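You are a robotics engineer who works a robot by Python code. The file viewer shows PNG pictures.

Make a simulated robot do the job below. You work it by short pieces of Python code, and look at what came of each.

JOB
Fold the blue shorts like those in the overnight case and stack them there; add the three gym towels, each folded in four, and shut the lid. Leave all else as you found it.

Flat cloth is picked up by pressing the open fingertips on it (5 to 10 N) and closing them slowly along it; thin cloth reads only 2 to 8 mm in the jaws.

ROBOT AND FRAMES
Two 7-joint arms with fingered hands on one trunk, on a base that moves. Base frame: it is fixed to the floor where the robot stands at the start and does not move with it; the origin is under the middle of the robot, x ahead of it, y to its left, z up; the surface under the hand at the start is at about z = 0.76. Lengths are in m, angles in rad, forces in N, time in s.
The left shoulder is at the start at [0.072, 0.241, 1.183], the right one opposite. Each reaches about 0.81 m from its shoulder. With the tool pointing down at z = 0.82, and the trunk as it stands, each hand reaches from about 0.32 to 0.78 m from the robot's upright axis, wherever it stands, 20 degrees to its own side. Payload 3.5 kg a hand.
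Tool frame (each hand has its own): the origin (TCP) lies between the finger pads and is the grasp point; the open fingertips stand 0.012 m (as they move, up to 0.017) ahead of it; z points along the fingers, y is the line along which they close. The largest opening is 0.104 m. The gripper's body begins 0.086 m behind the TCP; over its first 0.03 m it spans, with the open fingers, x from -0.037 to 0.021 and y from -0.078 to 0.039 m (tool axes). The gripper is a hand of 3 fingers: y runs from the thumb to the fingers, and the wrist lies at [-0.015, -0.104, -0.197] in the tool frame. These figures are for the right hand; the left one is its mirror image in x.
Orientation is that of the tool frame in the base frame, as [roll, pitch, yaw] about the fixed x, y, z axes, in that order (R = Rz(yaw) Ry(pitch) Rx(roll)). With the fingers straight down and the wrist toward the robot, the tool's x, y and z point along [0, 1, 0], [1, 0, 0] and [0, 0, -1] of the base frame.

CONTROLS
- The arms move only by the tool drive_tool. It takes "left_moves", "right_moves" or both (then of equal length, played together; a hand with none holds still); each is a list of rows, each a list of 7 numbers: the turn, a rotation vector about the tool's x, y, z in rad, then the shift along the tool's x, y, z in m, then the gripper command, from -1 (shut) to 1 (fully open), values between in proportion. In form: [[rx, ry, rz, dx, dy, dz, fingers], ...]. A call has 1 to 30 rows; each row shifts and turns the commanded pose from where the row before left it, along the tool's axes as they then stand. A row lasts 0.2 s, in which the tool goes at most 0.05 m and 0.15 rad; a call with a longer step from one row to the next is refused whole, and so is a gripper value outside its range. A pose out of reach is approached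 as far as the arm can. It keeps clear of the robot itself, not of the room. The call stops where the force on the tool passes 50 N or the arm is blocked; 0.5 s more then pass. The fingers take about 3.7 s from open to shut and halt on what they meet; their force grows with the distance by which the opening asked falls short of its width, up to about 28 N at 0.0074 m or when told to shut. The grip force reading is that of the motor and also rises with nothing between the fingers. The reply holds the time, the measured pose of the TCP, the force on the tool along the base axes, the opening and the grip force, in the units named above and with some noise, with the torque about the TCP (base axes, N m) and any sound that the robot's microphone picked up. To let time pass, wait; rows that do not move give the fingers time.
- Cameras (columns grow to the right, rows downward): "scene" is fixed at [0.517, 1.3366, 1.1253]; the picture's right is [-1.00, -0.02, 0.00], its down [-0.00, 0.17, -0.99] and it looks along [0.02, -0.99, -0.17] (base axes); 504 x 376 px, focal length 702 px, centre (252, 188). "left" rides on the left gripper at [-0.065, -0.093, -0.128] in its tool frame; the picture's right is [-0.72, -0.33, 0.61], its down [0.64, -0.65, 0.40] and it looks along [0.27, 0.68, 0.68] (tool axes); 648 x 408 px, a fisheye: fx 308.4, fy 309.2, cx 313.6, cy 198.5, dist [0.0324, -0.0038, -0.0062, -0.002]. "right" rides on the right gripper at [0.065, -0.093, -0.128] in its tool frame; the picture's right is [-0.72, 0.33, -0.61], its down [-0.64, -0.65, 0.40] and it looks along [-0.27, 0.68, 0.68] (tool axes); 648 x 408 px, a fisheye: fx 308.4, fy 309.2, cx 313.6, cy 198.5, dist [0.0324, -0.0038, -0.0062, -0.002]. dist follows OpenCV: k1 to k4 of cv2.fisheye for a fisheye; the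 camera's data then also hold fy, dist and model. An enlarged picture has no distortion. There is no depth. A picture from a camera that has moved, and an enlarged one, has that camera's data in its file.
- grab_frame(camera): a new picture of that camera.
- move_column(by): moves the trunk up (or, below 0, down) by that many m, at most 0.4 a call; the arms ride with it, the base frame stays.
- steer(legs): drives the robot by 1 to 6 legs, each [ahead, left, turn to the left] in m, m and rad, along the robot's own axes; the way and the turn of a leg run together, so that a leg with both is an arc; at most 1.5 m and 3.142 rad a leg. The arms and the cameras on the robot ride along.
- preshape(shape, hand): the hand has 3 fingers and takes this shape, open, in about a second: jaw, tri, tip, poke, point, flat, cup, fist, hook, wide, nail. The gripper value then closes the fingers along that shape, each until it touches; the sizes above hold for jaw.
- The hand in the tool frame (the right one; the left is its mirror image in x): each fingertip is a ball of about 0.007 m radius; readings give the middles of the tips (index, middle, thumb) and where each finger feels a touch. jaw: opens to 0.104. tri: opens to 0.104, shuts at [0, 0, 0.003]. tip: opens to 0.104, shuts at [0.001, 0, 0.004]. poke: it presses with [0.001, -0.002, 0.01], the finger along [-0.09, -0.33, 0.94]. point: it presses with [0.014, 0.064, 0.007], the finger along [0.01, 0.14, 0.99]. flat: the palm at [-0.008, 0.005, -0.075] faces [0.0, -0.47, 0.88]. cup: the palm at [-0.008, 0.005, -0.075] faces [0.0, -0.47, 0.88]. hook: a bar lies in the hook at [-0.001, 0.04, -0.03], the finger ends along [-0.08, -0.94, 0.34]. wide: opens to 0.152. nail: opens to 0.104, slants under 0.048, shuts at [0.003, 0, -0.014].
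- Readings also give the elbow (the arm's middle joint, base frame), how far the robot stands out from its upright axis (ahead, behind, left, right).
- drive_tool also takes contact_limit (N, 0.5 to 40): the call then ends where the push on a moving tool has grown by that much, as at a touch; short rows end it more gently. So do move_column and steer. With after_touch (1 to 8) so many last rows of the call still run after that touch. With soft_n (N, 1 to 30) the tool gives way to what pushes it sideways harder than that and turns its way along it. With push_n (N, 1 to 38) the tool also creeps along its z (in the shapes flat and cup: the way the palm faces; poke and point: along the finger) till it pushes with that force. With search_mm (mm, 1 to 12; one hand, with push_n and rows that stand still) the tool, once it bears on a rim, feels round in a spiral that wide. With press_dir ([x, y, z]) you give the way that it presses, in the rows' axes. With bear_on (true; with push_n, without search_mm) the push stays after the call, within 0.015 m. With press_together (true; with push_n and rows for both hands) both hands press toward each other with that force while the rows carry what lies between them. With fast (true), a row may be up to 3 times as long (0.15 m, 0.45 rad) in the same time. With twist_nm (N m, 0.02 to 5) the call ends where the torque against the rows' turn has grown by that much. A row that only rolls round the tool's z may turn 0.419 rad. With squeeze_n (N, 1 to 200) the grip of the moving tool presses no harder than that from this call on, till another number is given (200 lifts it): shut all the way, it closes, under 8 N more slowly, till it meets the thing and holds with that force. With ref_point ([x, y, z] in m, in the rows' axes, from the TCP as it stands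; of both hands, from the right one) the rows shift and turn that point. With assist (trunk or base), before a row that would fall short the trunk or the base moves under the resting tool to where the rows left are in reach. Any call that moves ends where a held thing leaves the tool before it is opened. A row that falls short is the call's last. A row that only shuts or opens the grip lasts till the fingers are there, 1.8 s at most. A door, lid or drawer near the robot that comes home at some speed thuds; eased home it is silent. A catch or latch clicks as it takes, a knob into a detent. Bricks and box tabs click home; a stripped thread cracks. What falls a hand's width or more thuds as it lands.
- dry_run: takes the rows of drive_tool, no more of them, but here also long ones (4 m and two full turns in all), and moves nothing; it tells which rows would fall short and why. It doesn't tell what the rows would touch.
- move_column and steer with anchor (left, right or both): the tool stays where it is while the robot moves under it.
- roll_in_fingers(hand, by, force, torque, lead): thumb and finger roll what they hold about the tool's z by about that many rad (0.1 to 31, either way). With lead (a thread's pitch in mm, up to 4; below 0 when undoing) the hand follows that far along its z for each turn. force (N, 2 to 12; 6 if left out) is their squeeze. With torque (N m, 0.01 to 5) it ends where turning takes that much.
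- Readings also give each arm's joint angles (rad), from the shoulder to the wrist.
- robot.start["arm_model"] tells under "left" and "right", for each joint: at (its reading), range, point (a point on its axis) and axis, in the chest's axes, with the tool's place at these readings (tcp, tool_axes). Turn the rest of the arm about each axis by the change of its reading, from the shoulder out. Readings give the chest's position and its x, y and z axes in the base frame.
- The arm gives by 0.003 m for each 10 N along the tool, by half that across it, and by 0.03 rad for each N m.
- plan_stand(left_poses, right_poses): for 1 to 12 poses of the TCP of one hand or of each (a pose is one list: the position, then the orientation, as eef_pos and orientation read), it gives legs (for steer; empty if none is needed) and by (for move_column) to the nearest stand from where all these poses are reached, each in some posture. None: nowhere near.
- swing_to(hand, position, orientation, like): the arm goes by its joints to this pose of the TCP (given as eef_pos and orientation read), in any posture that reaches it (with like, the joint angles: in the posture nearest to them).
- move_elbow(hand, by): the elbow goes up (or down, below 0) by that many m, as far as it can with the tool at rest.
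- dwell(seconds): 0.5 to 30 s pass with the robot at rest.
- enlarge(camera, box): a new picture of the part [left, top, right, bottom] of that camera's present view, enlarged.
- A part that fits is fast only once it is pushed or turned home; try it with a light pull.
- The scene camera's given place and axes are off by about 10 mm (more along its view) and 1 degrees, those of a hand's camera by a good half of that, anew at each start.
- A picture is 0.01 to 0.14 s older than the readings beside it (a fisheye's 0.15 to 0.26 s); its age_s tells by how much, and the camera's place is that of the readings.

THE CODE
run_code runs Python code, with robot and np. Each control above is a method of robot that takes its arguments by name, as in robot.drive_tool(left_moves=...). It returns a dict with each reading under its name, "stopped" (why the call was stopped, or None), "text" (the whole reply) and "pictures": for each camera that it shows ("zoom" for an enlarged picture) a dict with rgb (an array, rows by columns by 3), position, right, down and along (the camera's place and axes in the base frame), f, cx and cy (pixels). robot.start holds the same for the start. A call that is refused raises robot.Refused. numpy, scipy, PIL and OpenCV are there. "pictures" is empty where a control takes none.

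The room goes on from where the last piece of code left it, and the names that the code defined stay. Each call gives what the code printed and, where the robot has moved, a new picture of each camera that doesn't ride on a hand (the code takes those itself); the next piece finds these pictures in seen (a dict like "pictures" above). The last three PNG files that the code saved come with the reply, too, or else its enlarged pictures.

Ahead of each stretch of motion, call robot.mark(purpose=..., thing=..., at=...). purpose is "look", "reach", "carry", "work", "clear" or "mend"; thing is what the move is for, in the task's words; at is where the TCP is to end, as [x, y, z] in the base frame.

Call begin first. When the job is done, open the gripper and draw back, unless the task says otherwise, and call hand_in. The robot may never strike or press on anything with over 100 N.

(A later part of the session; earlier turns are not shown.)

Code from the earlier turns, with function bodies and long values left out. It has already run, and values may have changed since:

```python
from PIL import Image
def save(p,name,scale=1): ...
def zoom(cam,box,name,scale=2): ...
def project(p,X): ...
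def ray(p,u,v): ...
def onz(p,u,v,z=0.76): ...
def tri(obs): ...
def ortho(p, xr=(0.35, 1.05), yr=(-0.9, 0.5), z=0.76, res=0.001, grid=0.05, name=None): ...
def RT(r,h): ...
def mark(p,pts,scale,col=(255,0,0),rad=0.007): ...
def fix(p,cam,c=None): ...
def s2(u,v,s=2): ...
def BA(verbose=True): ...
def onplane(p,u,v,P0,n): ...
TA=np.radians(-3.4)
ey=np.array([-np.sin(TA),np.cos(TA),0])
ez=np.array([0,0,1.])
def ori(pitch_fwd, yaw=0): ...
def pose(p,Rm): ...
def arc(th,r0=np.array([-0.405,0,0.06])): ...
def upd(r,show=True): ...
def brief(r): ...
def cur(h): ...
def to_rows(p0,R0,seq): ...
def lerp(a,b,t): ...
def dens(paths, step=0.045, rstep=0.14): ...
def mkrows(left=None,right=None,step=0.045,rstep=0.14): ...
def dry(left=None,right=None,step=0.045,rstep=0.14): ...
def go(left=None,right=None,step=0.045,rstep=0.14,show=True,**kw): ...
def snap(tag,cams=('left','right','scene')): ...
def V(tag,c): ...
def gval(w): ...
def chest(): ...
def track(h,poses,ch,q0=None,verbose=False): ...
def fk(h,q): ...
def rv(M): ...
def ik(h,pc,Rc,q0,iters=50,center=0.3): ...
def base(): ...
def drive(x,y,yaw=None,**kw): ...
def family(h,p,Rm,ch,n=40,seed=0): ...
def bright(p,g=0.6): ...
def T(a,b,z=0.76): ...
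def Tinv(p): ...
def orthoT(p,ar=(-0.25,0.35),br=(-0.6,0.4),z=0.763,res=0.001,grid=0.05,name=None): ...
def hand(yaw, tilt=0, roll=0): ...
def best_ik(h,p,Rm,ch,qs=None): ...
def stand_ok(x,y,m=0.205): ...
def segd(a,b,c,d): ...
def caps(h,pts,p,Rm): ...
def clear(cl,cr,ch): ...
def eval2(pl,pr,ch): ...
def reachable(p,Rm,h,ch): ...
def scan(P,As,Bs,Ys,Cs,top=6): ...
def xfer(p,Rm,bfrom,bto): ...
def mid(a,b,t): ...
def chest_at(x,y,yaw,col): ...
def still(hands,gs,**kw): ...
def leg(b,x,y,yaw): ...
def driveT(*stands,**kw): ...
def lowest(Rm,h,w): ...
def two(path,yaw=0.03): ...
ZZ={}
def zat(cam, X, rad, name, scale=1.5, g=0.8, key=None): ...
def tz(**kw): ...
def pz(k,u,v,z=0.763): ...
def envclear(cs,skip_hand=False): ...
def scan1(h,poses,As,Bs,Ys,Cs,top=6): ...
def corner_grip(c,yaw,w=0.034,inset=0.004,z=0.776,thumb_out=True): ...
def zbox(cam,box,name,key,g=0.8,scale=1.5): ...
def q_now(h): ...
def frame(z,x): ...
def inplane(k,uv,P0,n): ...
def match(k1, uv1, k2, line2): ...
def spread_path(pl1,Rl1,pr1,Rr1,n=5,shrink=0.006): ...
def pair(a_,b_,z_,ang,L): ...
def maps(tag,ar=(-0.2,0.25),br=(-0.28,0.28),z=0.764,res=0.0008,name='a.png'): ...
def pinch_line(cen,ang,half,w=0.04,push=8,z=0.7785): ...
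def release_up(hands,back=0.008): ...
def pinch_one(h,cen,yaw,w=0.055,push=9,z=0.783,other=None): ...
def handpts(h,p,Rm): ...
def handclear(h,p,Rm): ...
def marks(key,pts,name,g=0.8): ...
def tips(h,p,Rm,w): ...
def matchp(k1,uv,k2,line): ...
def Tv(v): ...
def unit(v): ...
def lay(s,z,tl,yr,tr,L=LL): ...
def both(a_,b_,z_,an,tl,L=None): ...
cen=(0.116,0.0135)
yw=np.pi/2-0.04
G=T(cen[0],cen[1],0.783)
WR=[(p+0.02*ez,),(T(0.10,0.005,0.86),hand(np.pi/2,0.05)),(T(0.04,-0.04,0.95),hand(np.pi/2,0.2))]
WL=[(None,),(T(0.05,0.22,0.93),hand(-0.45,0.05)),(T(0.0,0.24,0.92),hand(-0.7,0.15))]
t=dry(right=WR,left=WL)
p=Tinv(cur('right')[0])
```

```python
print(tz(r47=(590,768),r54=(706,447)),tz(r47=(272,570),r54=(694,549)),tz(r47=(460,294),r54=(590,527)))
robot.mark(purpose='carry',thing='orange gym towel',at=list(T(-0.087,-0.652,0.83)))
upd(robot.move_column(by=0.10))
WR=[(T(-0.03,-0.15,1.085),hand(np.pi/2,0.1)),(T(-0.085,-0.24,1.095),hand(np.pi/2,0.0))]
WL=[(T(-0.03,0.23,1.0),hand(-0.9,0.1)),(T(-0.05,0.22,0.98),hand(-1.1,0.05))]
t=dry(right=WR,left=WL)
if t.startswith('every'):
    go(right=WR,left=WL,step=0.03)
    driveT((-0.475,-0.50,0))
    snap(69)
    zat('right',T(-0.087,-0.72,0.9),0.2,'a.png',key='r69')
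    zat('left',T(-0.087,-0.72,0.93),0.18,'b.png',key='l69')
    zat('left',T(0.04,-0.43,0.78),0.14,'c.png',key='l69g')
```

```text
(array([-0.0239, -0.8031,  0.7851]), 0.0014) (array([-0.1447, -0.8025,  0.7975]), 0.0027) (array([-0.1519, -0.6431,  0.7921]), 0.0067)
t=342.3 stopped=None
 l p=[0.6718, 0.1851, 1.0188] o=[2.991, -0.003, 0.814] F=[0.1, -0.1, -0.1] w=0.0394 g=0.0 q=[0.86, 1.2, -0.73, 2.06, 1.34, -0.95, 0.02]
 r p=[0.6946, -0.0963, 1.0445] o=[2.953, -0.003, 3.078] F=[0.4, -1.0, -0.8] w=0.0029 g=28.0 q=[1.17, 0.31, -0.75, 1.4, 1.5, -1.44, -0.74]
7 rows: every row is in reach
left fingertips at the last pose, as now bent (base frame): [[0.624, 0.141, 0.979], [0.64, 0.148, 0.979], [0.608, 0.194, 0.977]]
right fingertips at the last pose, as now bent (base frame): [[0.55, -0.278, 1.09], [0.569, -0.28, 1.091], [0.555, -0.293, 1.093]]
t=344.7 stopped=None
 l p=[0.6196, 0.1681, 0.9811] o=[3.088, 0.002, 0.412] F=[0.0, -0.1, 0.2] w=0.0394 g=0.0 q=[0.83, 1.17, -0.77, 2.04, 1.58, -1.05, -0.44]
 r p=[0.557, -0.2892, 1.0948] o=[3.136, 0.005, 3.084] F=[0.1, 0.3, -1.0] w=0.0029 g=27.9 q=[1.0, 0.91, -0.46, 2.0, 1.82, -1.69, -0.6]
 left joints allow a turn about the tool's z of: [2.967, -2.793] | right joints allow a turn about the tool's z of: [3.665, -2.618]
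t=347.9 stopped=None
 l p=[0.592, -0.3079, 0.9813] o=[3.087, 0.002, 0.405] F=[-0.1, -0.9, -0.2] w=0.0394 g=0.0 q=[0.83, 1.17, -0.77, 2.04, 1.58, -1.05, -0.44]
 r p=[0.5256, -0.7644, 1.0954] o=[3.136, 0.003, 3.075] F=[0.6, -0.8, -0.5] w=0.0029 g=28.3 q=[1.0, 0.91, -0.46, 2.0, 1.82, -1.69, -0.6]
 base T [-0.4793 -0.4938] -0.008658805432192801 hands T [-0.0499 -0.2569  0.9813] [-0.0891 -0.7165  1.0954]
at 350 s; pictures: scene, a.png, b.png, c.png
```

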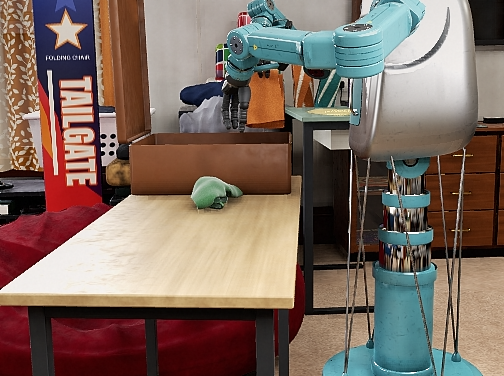

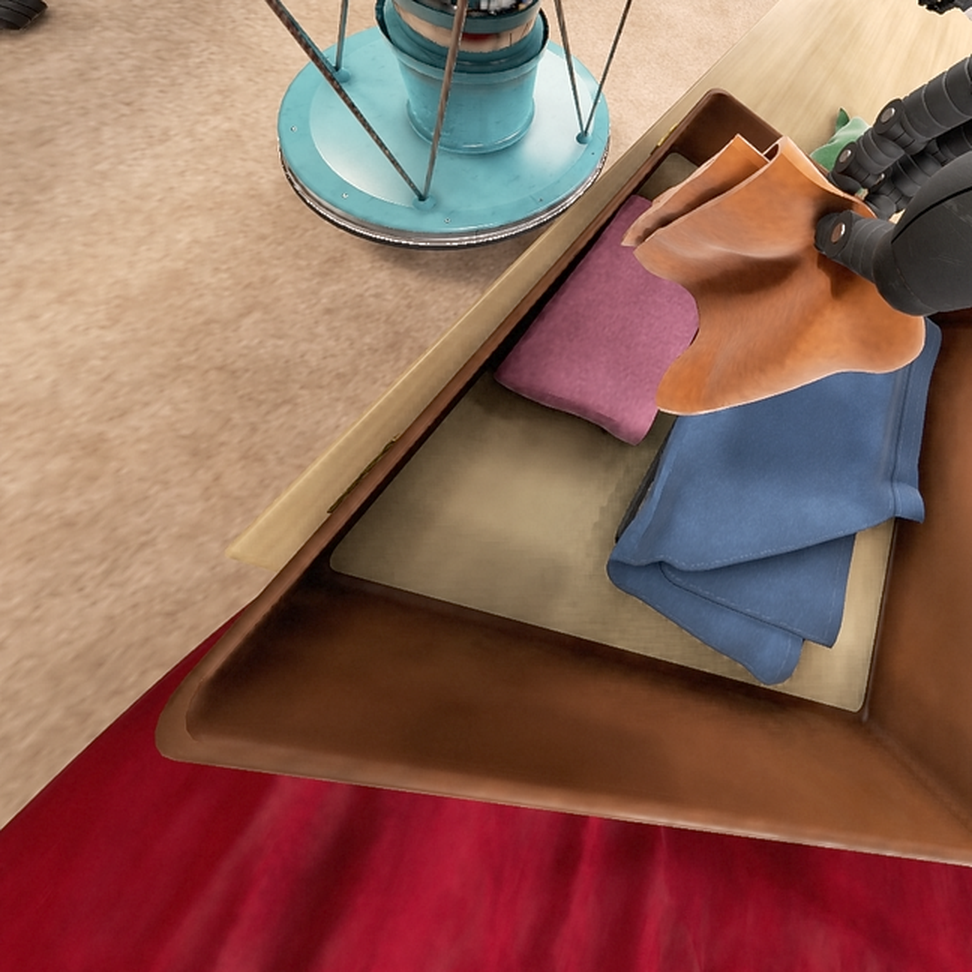

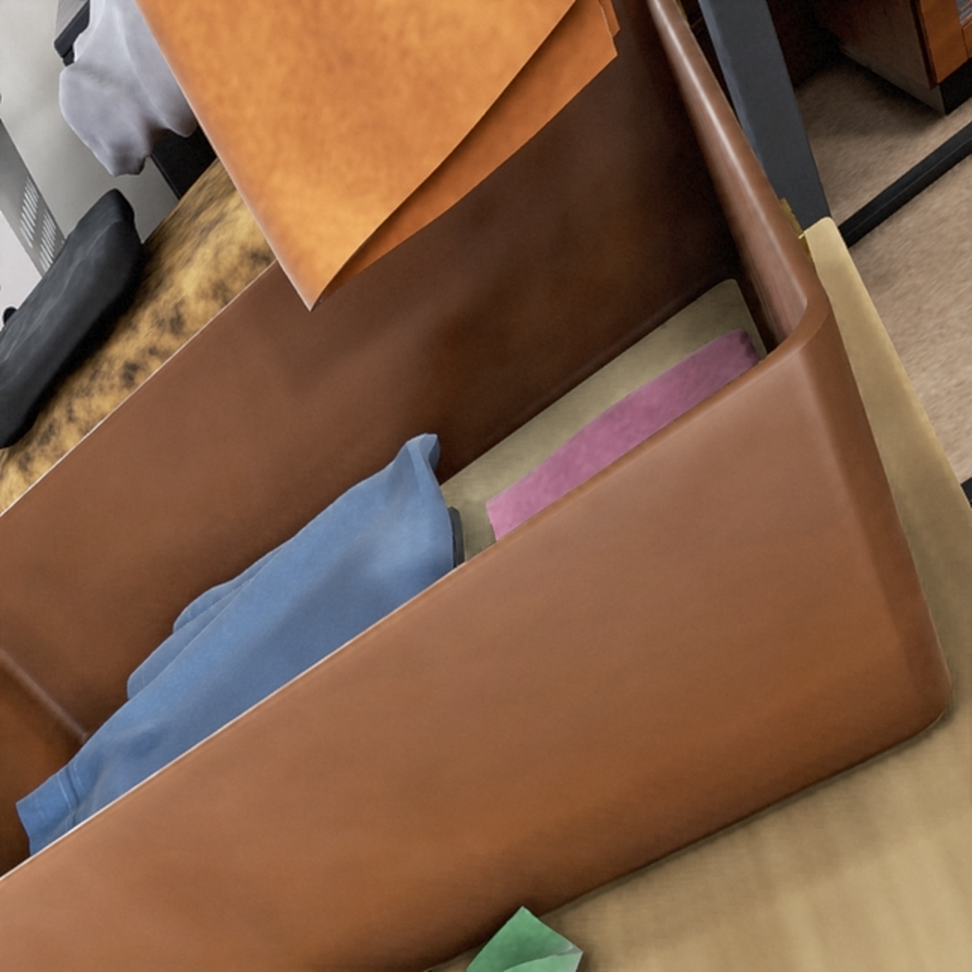

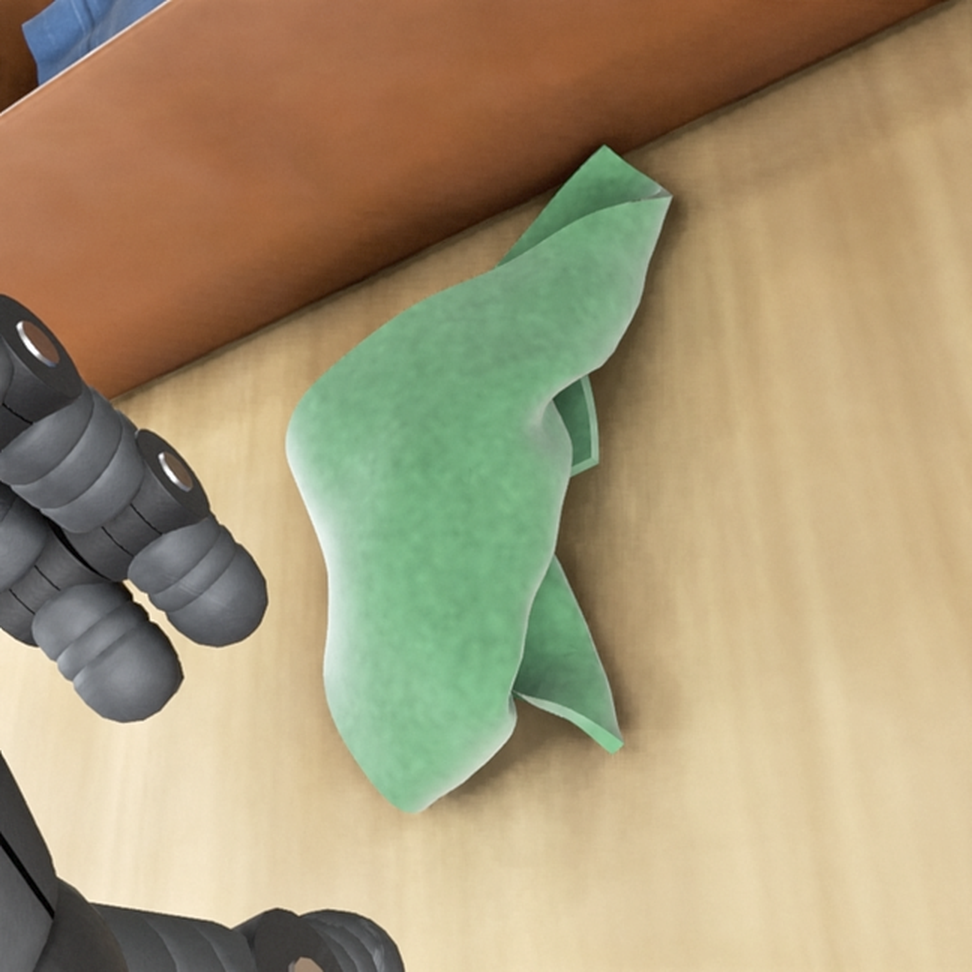

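```python
print(tz(r69=(499,372),l69=(742,331)),tz(r69=(640,438),l69=(487,505)))
A_=-0.087
pts=[(-0.765,1.05,-0.05),(-0.785,0.995,-0.12),(-0.792,0.955,-0.17),(-0.75,0.943,-0.22),(-0.71,0.918,-0.22),(-0.675,0.88,-0.15),(-0.652,0.832,-0.05)]
WR=[(T(A_,b_,z_),hand(np.pi/2,tl)) for b_,z_,tl in pts]
print([handclear('right',*w) for w in WR])
t=dry(right=WR)
if t.startswith('every'):
    robot.mark(purpose='carry',thing='orange gym towel',at=list(WR[-1][0]))
    r=go(right=WR[:4],step=[0.03,0.022,0.014,0.015])
    zat('right',T(A_,-0.78,0.84),0.12,'a.png',key='r70')
    zat('left',T(A_,-0.75,0.88),0.13,'b.png',key='l70')
```

```text
(array([-0.1465, -0.8018,  0.791 ]), 0.0002) (array([-0.027 , -0.8007,  0.7915]), 0.0018)
[(np.float64(0.183), 8), (np.float64(0.131), 8), (np.float64(0.096), 8), (np.float64(0.086), 8), (np.float64(0.069), 8), (np.float64(0.05), 8), (np.float64(0.029), 8)]
12 rows: every row is in reach
right fingertips at the last pose, as now bent (base frame): [[0.525, -0.689, 0.828], [0.544, -0.692, 0.828], [0.53, -0.705, 0.831]]
t=354.7 stopped=None
 l p=[0.5919, -0.3079, 0.9813] o=[3.087, 0.002, 0.405] F=[0.2, -0.1, 0.1] w=0.0394 g=0.0 q=[0.83, 1.17, -0.77, 2.04, 1.58, -1.05, -0.44]
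 r p=[0.5263, -0.7973, 0.9435] o=[-2.927, -0.002, 3.084] F=[1.1, -0.5, 0.7] w=0.0026 g=27.9 q=[0.72, 0.93, -0.6, 1.98, 1.45, -1.58, -0.81]
 right joints allow a turn about the tool's z of: [1.745, -2.793]
at 356 s; pictures: scene, a.png, b.png
```

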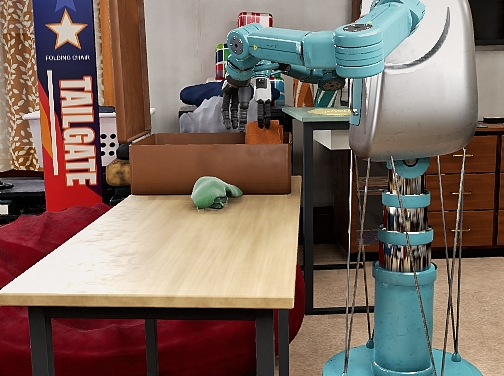

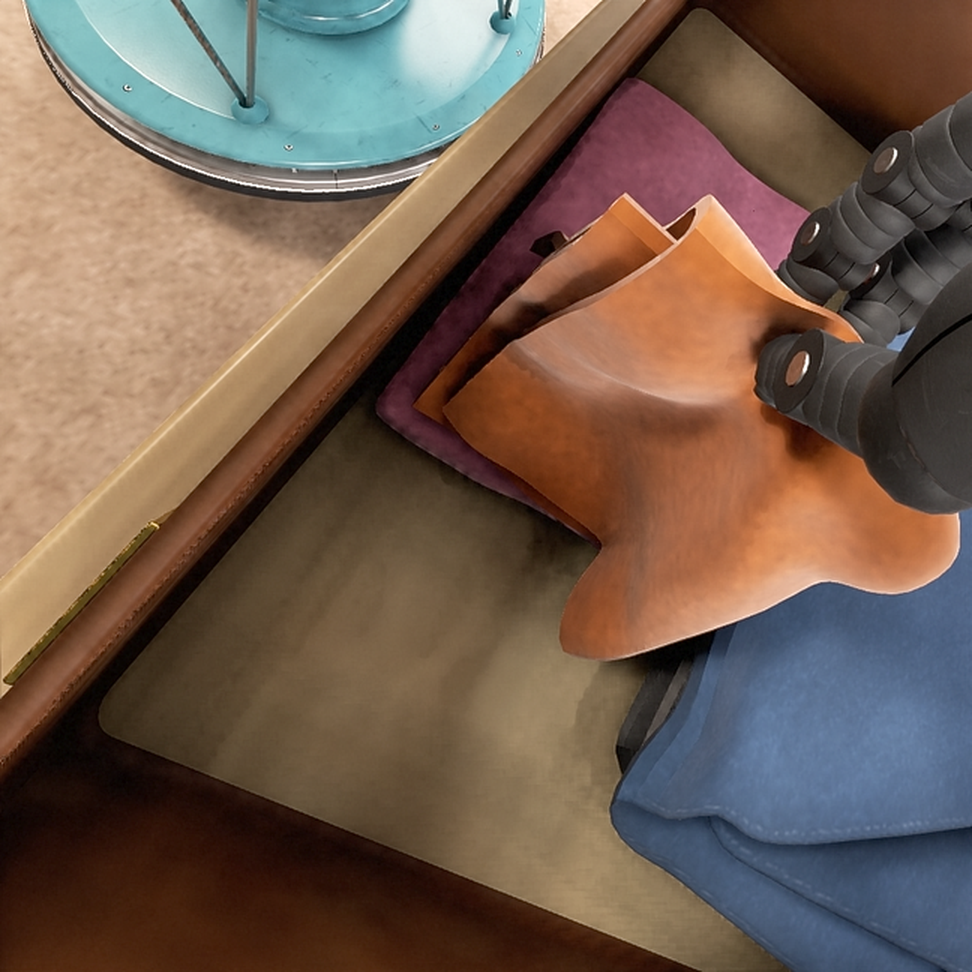

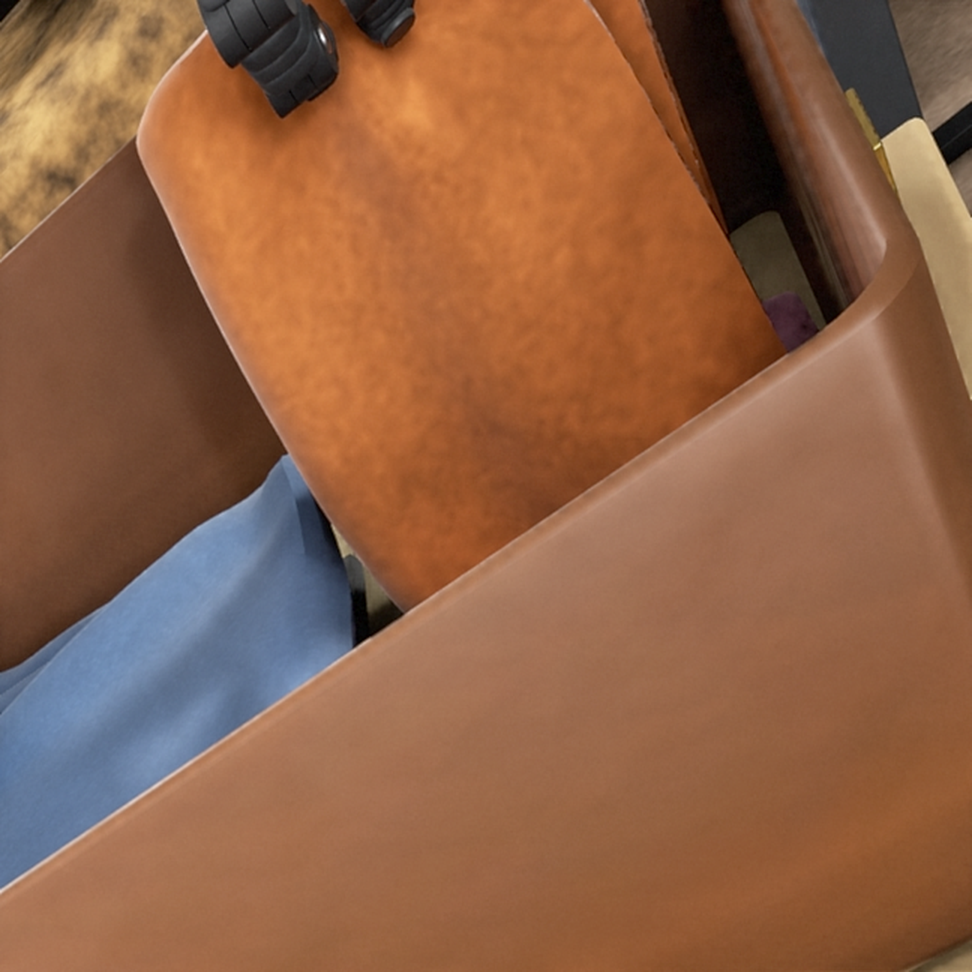

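```python
zbox('right',[int(v) for v in (lambda u,v:(u-45,v-45,u+45,v+45))(*project(fix(robot.grab_frame(camera='right')['pictures']['right'],'right'),T(-0.14,-0.76,0.81)))],'a.png','r70b',g=0.6)
for z_ in(0.795,0.81,0.83): print(z_,pz('r70',533,248,z_),pz('r70',415,403,z_),pz('r70',445,408,z_),pz('r70',562,648,z_))
print(Tinv(ZZ['r70']['position']))
```

```text
0.795 [-0.1425 -0.7321  0.795 ] [-0.1389 -0.7972  0.795 ] [-0.13   -0.7936  0.795 ] [-0.0471 -0.8357  0.795 ]
0.81 [-0.143  -0.7357  0.81  ] [-0.1396 -0.7974  0.81  ] [-0.1312 -0.794   0.81  ] [-0.0525 -0.834   0.81  ]
0.83 [-0.1437 -0.7405  0.83  ] [-0.1406 -0.7977  0.83  ] [-0.1327 -0.7946  0.83  ] [-0.0598 -0.8316  0.83  ]
[-0.1525 -0.8012  1.0841]
at 356 s; pictures: a.png
```

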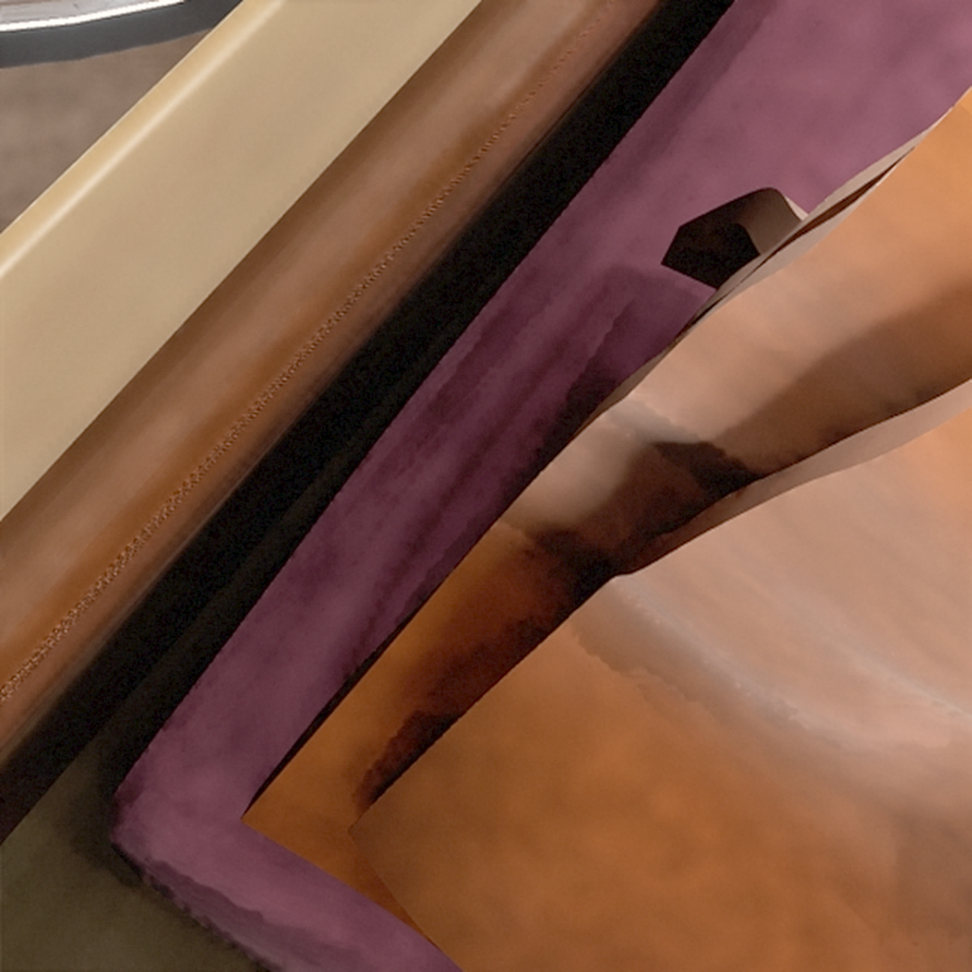

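```python
pts=[(-0.78,0.955,-0.25),(-0.808,0.942,-0.28),(-0.808,0.92,-0.3),(-0.755,0.912,-0.3),(-0.71,0.89,-0.25),(-0.675,0.86,-0.17),(-0.648,0.828,-0.06)]
WR=[(T(A_,b_,z_),hand(np.pi/2,tl)) for b_,z_,tl in pts]
print([handclear('right',*w)[0] for w in WR])
t=dry(right=WR)
if t.startswith('every'):
    robot.mark(purpose='carry',thing='orange gym towel',at=list(WR[-1][0]))
    r=go(right=WR[:4],step=[0.018,0.015,0.011,0.015])
    zat('right',T(A_-0.03,-0.78,0.83),0.09,'a.png',key='r71',g=0.65)
```

```text
[np.float64(0.094), np.float64(0.083), np.float64(0.068), np.float64(0.064), np.float64(0.056), np.float64(0.048), np.float64(0.025)]
10 rows: every row is in reach
right fingertips at the last pose, as now bent (base frame): [[0.525, -0.686, 0.823], [0.544, -0.689, 0.824], [0.53, -0.702, 0.826]]
t=358.3 stopped=None
 l p=[0.592, -0.3079, 0.9813] o=[3.087, 0.002, 0.405] F=[0.1, -0.4, -0.1] w=0.0394 g=0.1 q=[0.83, 1.17, -0.77, 2.04, 1.58, -1.05, -0.44]
 r p=[0.526, -0.8033, 0.9122] o=[-2.833, 0.007, 3.083] F=[1.4, -0.2, 0.2] w=0.0026 g=28.0 q=[0.7, 0.9, -0.66, 1.97, 1.32, -1.57, -0.8]
 right joints allow a turn about the tool's z of: [2.793, -2.793]
at 359 s; pictures: scene, a.png
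```

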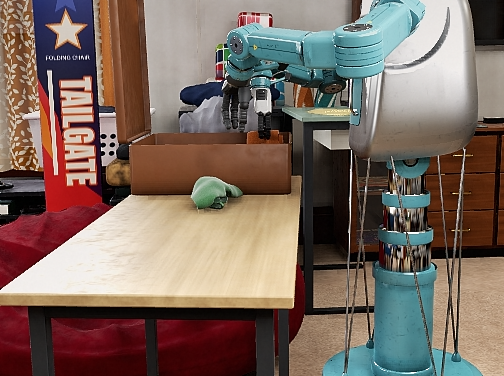

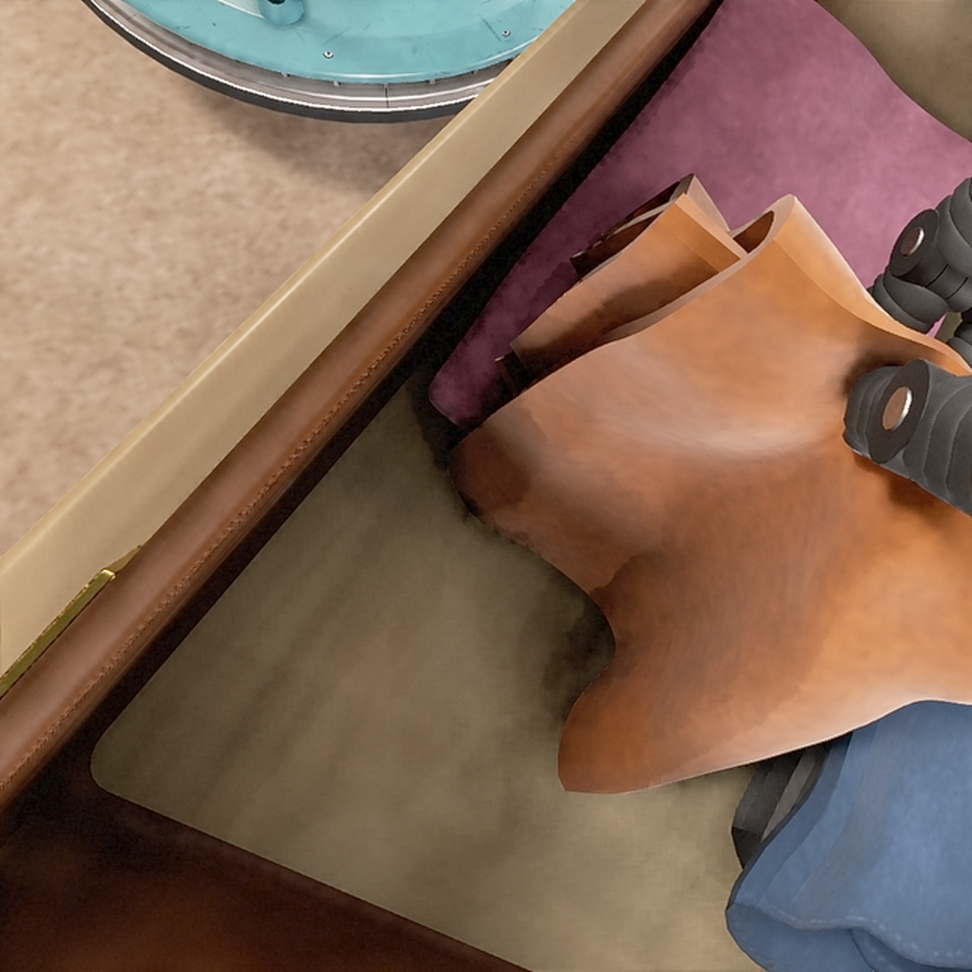

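```python
print(pz('r71',572,258,0.797),pz('r71',497,360,0.797),pz('r71',455,470,0.79))
r=go(right=WR[4:],step=[0.017,0.016,0.014])
zat('right',T(A_,-0.72,0.81),0.11,'a.png',key='r72',g=0.65)
zat('left',T(A_,-0.72,0.85),0.13,'b.png',key='l72')
snap(72); Image.fromarray(orthoT(V(72,'right'),ar=(-0.2,0.05),br=(-0.92,-0.55),z=0.805,res=0.0005)).save('c.png')
```

```text
[-0.1426 -0.7566  0.797 ] [-0.1402 -0.7885  0.797 ] [-0.13   -0.8152  0.79  ]
t=360.7 stopped=None
 l p=[0.592, -0.3079, 0.9813] o=[3.087, 0.002, 0.405] F=[0.1, -0.3, -0.3] w=0.0394 g=0.1 q=[0.83, 1.17, -0.77, 2.04, 1.58, -1.05, -0.44]
 r p=[0.5317, -0.6958, 0.8279] o=[-3.082, -0.005, 3.082] F=[0.9, -0.6, 0.4] w=0.0024 g=28.1 q=[0.56, 0.67, -0.74, 1.8, 1.25, -1.3, -0.89]
 right joints allow a turn about the tool's z of: [2.443, -2.793]
at 361 s; pictures: scene, a.png, b.png, c.png
```

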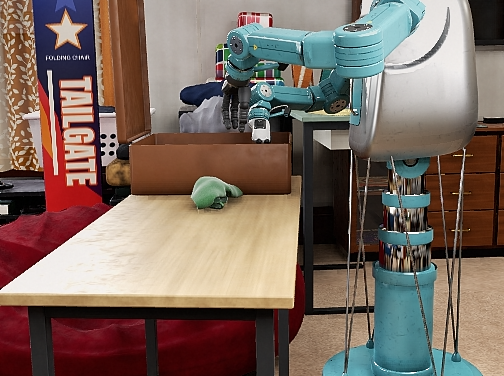

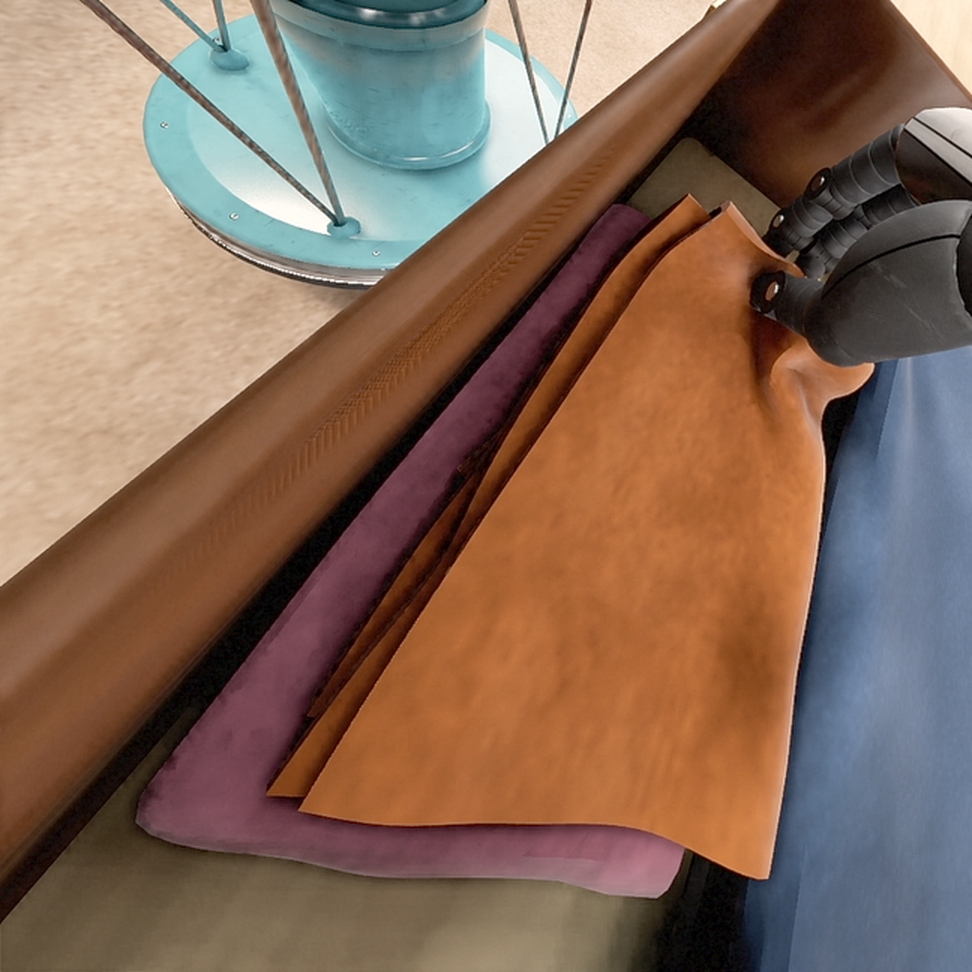

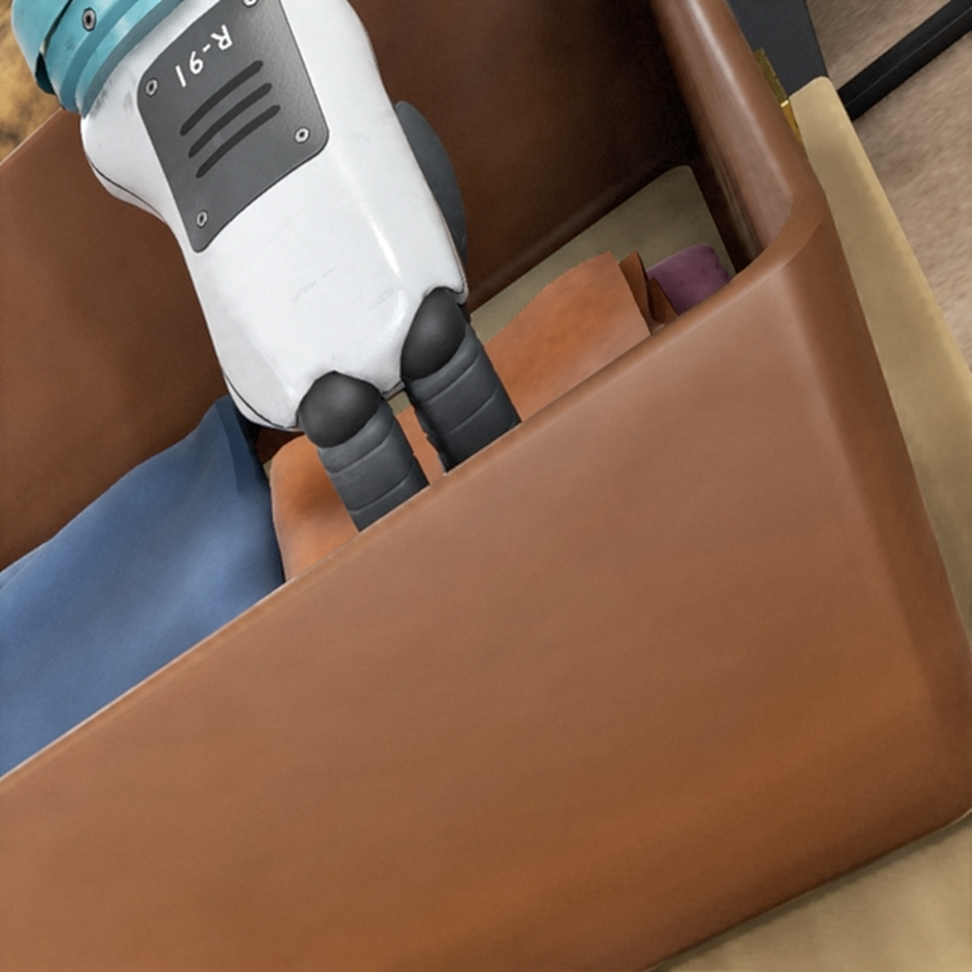

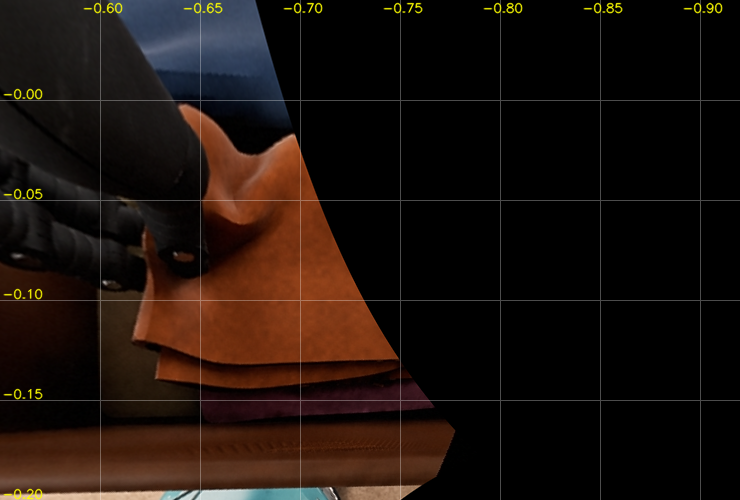

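```python
print('outT',tz(r72=(300,810),l72=(612,252)),'inT',tz(r72=(267,795),l72=(638,251)))
print('inF',pz('r72',308,715,0.80),'outF',pz('r72',459,468,0.797),'foldT',pz('r72',768,878,0.81))
zat('right',T(-0.14,-0.74,0.80),0.045,'a.png',key='r72b',g=0.5)
zat('right',T(-0.13,-0.66,0.81),0.045,'b.png',key='r72c',g=0.5)
print(Tinv(ZZ['r72']['position']))
```

```text
outT (array([-0.1258, -0.7905,  0.8093]), 0.0003) inT (array([-0.1319, -0.792 ,  0.8042]), 0.0003)
inF [-0.1346 -0.7843  0.8   ] outF [-0.1421 -0.7421  0.797 ] foldT [-0.0061 -0.7879  0.81  ]
[-0.1531 -0.721   0.959 ]
at 361 s; pictures: a.png, b.png
```

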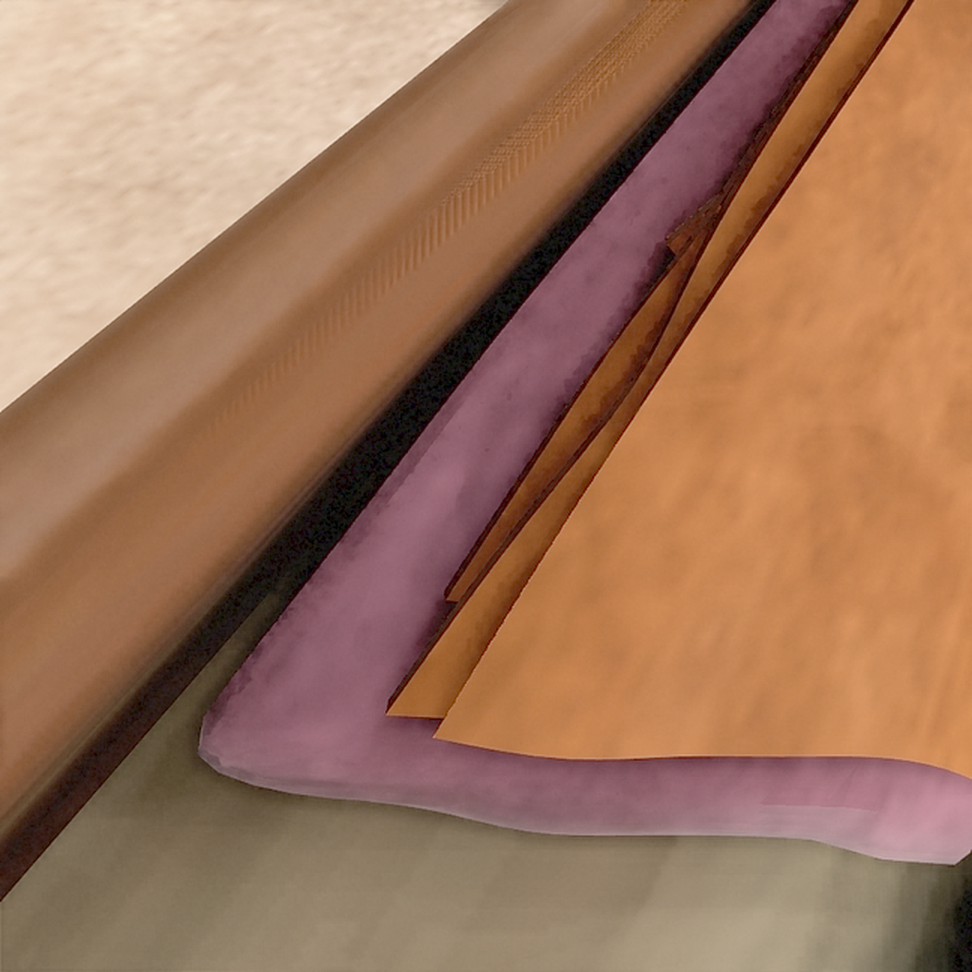

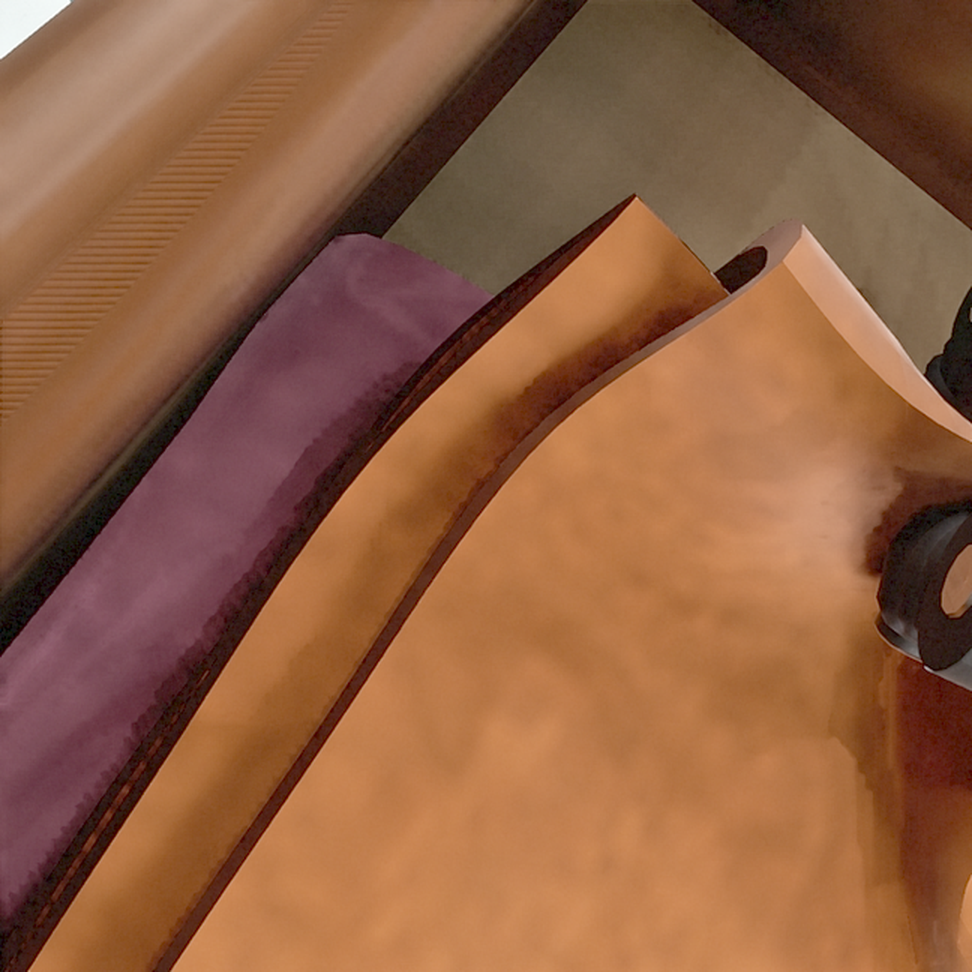

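```python
WR=[(T(A_-0.003,-0.642,0.817),hand(np.pi/2,-0.03)),(T(A_-0.004,-0.629,0.811),hand(np.pi/2,0.02))]
print([handclear('right',*w) for w in WR])
robot.mark(purpose='carry',thing='orange gym towel',at=list(WR[-1][0]))
r=go(right=WR,step=0.005,contact_limit=6)
zat('right',T(A_,-0.70,0.81),0.11,'a.png',key='r73',g=0.6)
zat('right',T(-0.14,-0.74,0.80),0.045,'b.png',key='r73b',g=0.5)
```

```text
[(np.float64(0.02), 8), (np.float64(0.009), 8)]
t=362.4 stopped=None
 l p=[0.5918, -0.308, 0.9813] o=[3.087, 0.002, 0.405] F=[0.1, -0.1, 0.0] w=0.0394 g=0.2 q=[0.83, 1.17, -0.77, 2.04, 1.58, -1.05, -0.44]
 r p=[0.5285, -0.6773, 0.8119] o=[3.117, 0.005, 3.079] F=[0.8, -1.9, 1.8] w=0.0024 g=27.6 q=[0.51, 0.65, -0.73, 1.77, 1.27, -1.21, -0.96]
 right joints allow a turn about the tool's z of: [2.094, -2.793]
at 362 s; pictures: scene, a.png, b.png
```

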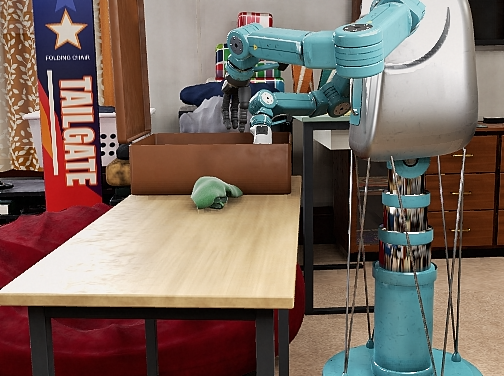

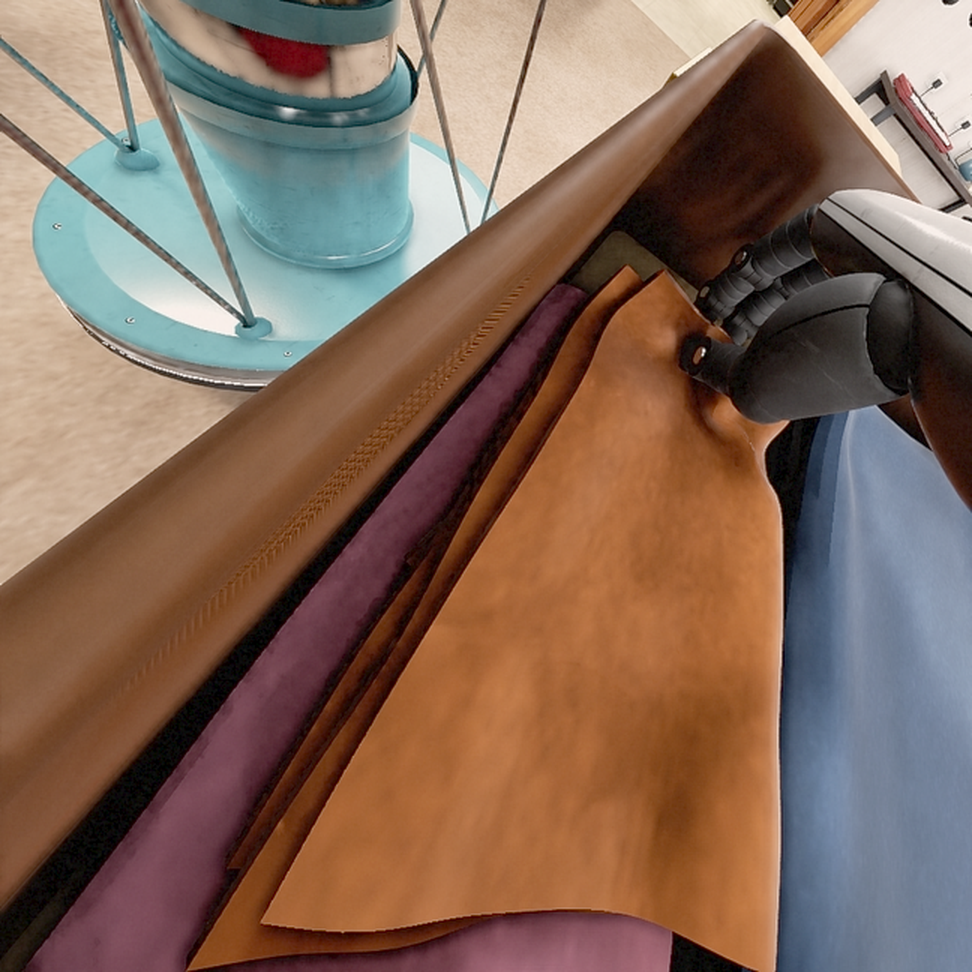

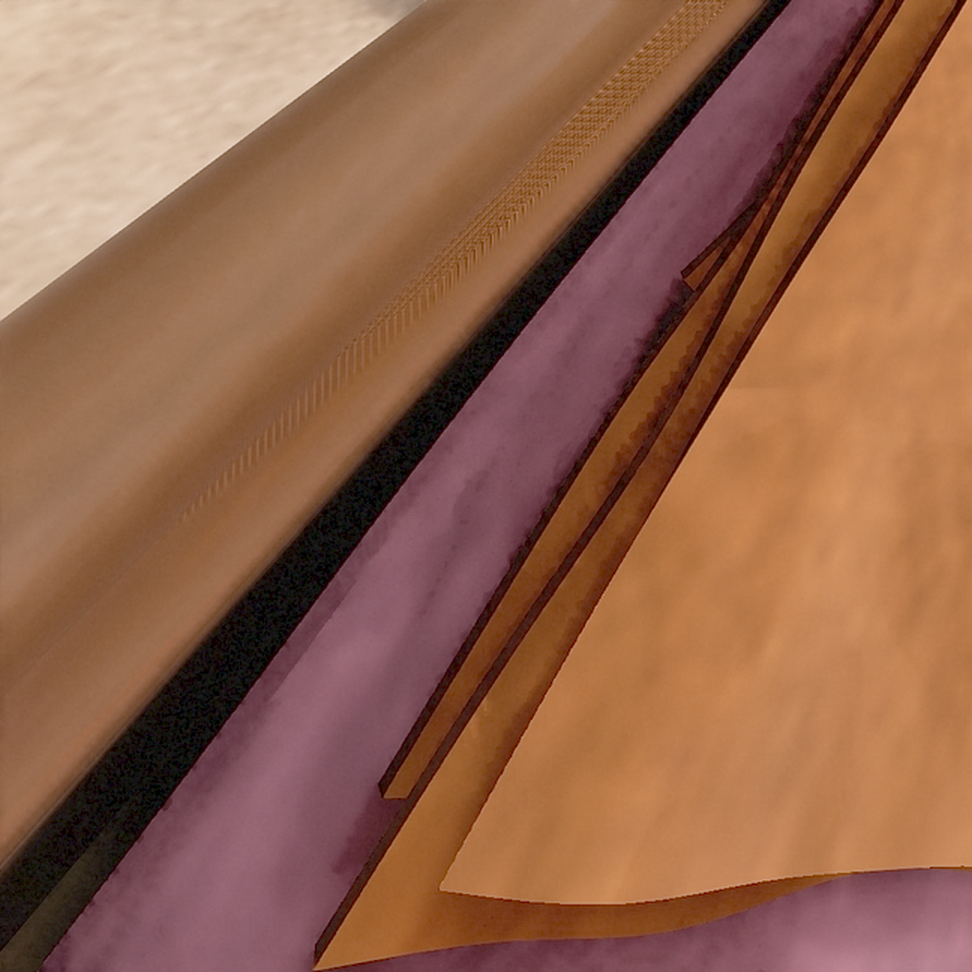

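```python
print('outT',pz('r73b',441,890,0.809),'inT',pz('r73b',316,968,0.804),'inF',pz('r73b',385,797,0.80),'outF',pz('r73b',684,280,0.796))
p,Rm=cur('right')
WR=[(p+0.002*ez,None,gval(0.011)),(p+0.007*ez,hand(np.pi/2,0.08),gval(0.02)),(p+0.03*ez+0.002*ey,hand(np.pi/2,0.15),gval(0.024)),(p+0.075*ez-0.01*ey,hand(np.pi/2,0.15),gval(0.028)),(T(-0.085,-0.68,0.97),hand(1.35,0.1),gval(0.032))]
print([handclear('right',w[0],w[1] if w[1] is not None else Rm) for w in WR])
robot.mark(purpose='clear',thing='orange gym towel',at=list(WR[-1][0]))
r=go(right=WR,step=[0.004,0.004,0.012,0.025,0.035])
snap(74)
zat('right',T(A_,-0.70,0.81),0.12,'a.png',key='r74',g=0.6)
Image.fromarray(orthoT(V(74,'right'),ar=(-0.2,0.05),br=(-0.92,-0.55),z=0.808,res=0.0005)).save('c.png')
```

```text
outT [-0.1278 -0.7675  0.809 ] inT [-0.1328 -0.7735  0.804 ] inF [-0.1359 -0.7672  0.8   ] outF [-0.1426 -0.7276  0.796 ]
[(np.float64(0.009), 8), (np.float64(0.012), 8), (np.float64(0.013), 8), (np.float64(0.035), 8), (np.float64(0.119), 8)]
t=364.9 stopped=None
 l p=[0.592, -0.3078, 0.9811] o=[3.087, 0.004, 0.405] F=[0.2, 0.0, 0.1] w=0.0394 g=0.1 q=[0.83, 1.17, -0.77, 2.04, 1.58, -1.05, -0.44]
 r p=[0.5322, -0.7275, 0.9694] o=[3.042, 0.0, 2.868] F=[1.2, 0.1, 0.1] w=0.0319 g=0.0 q=[0.58, 0.9, -0.47, 2.09, 1.51, -1.31, -0.6]
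 right joints allow a turn about the tool's z of: [1.745, -2.967]
at 365 s; pictures: scene, a.png, c.png
```

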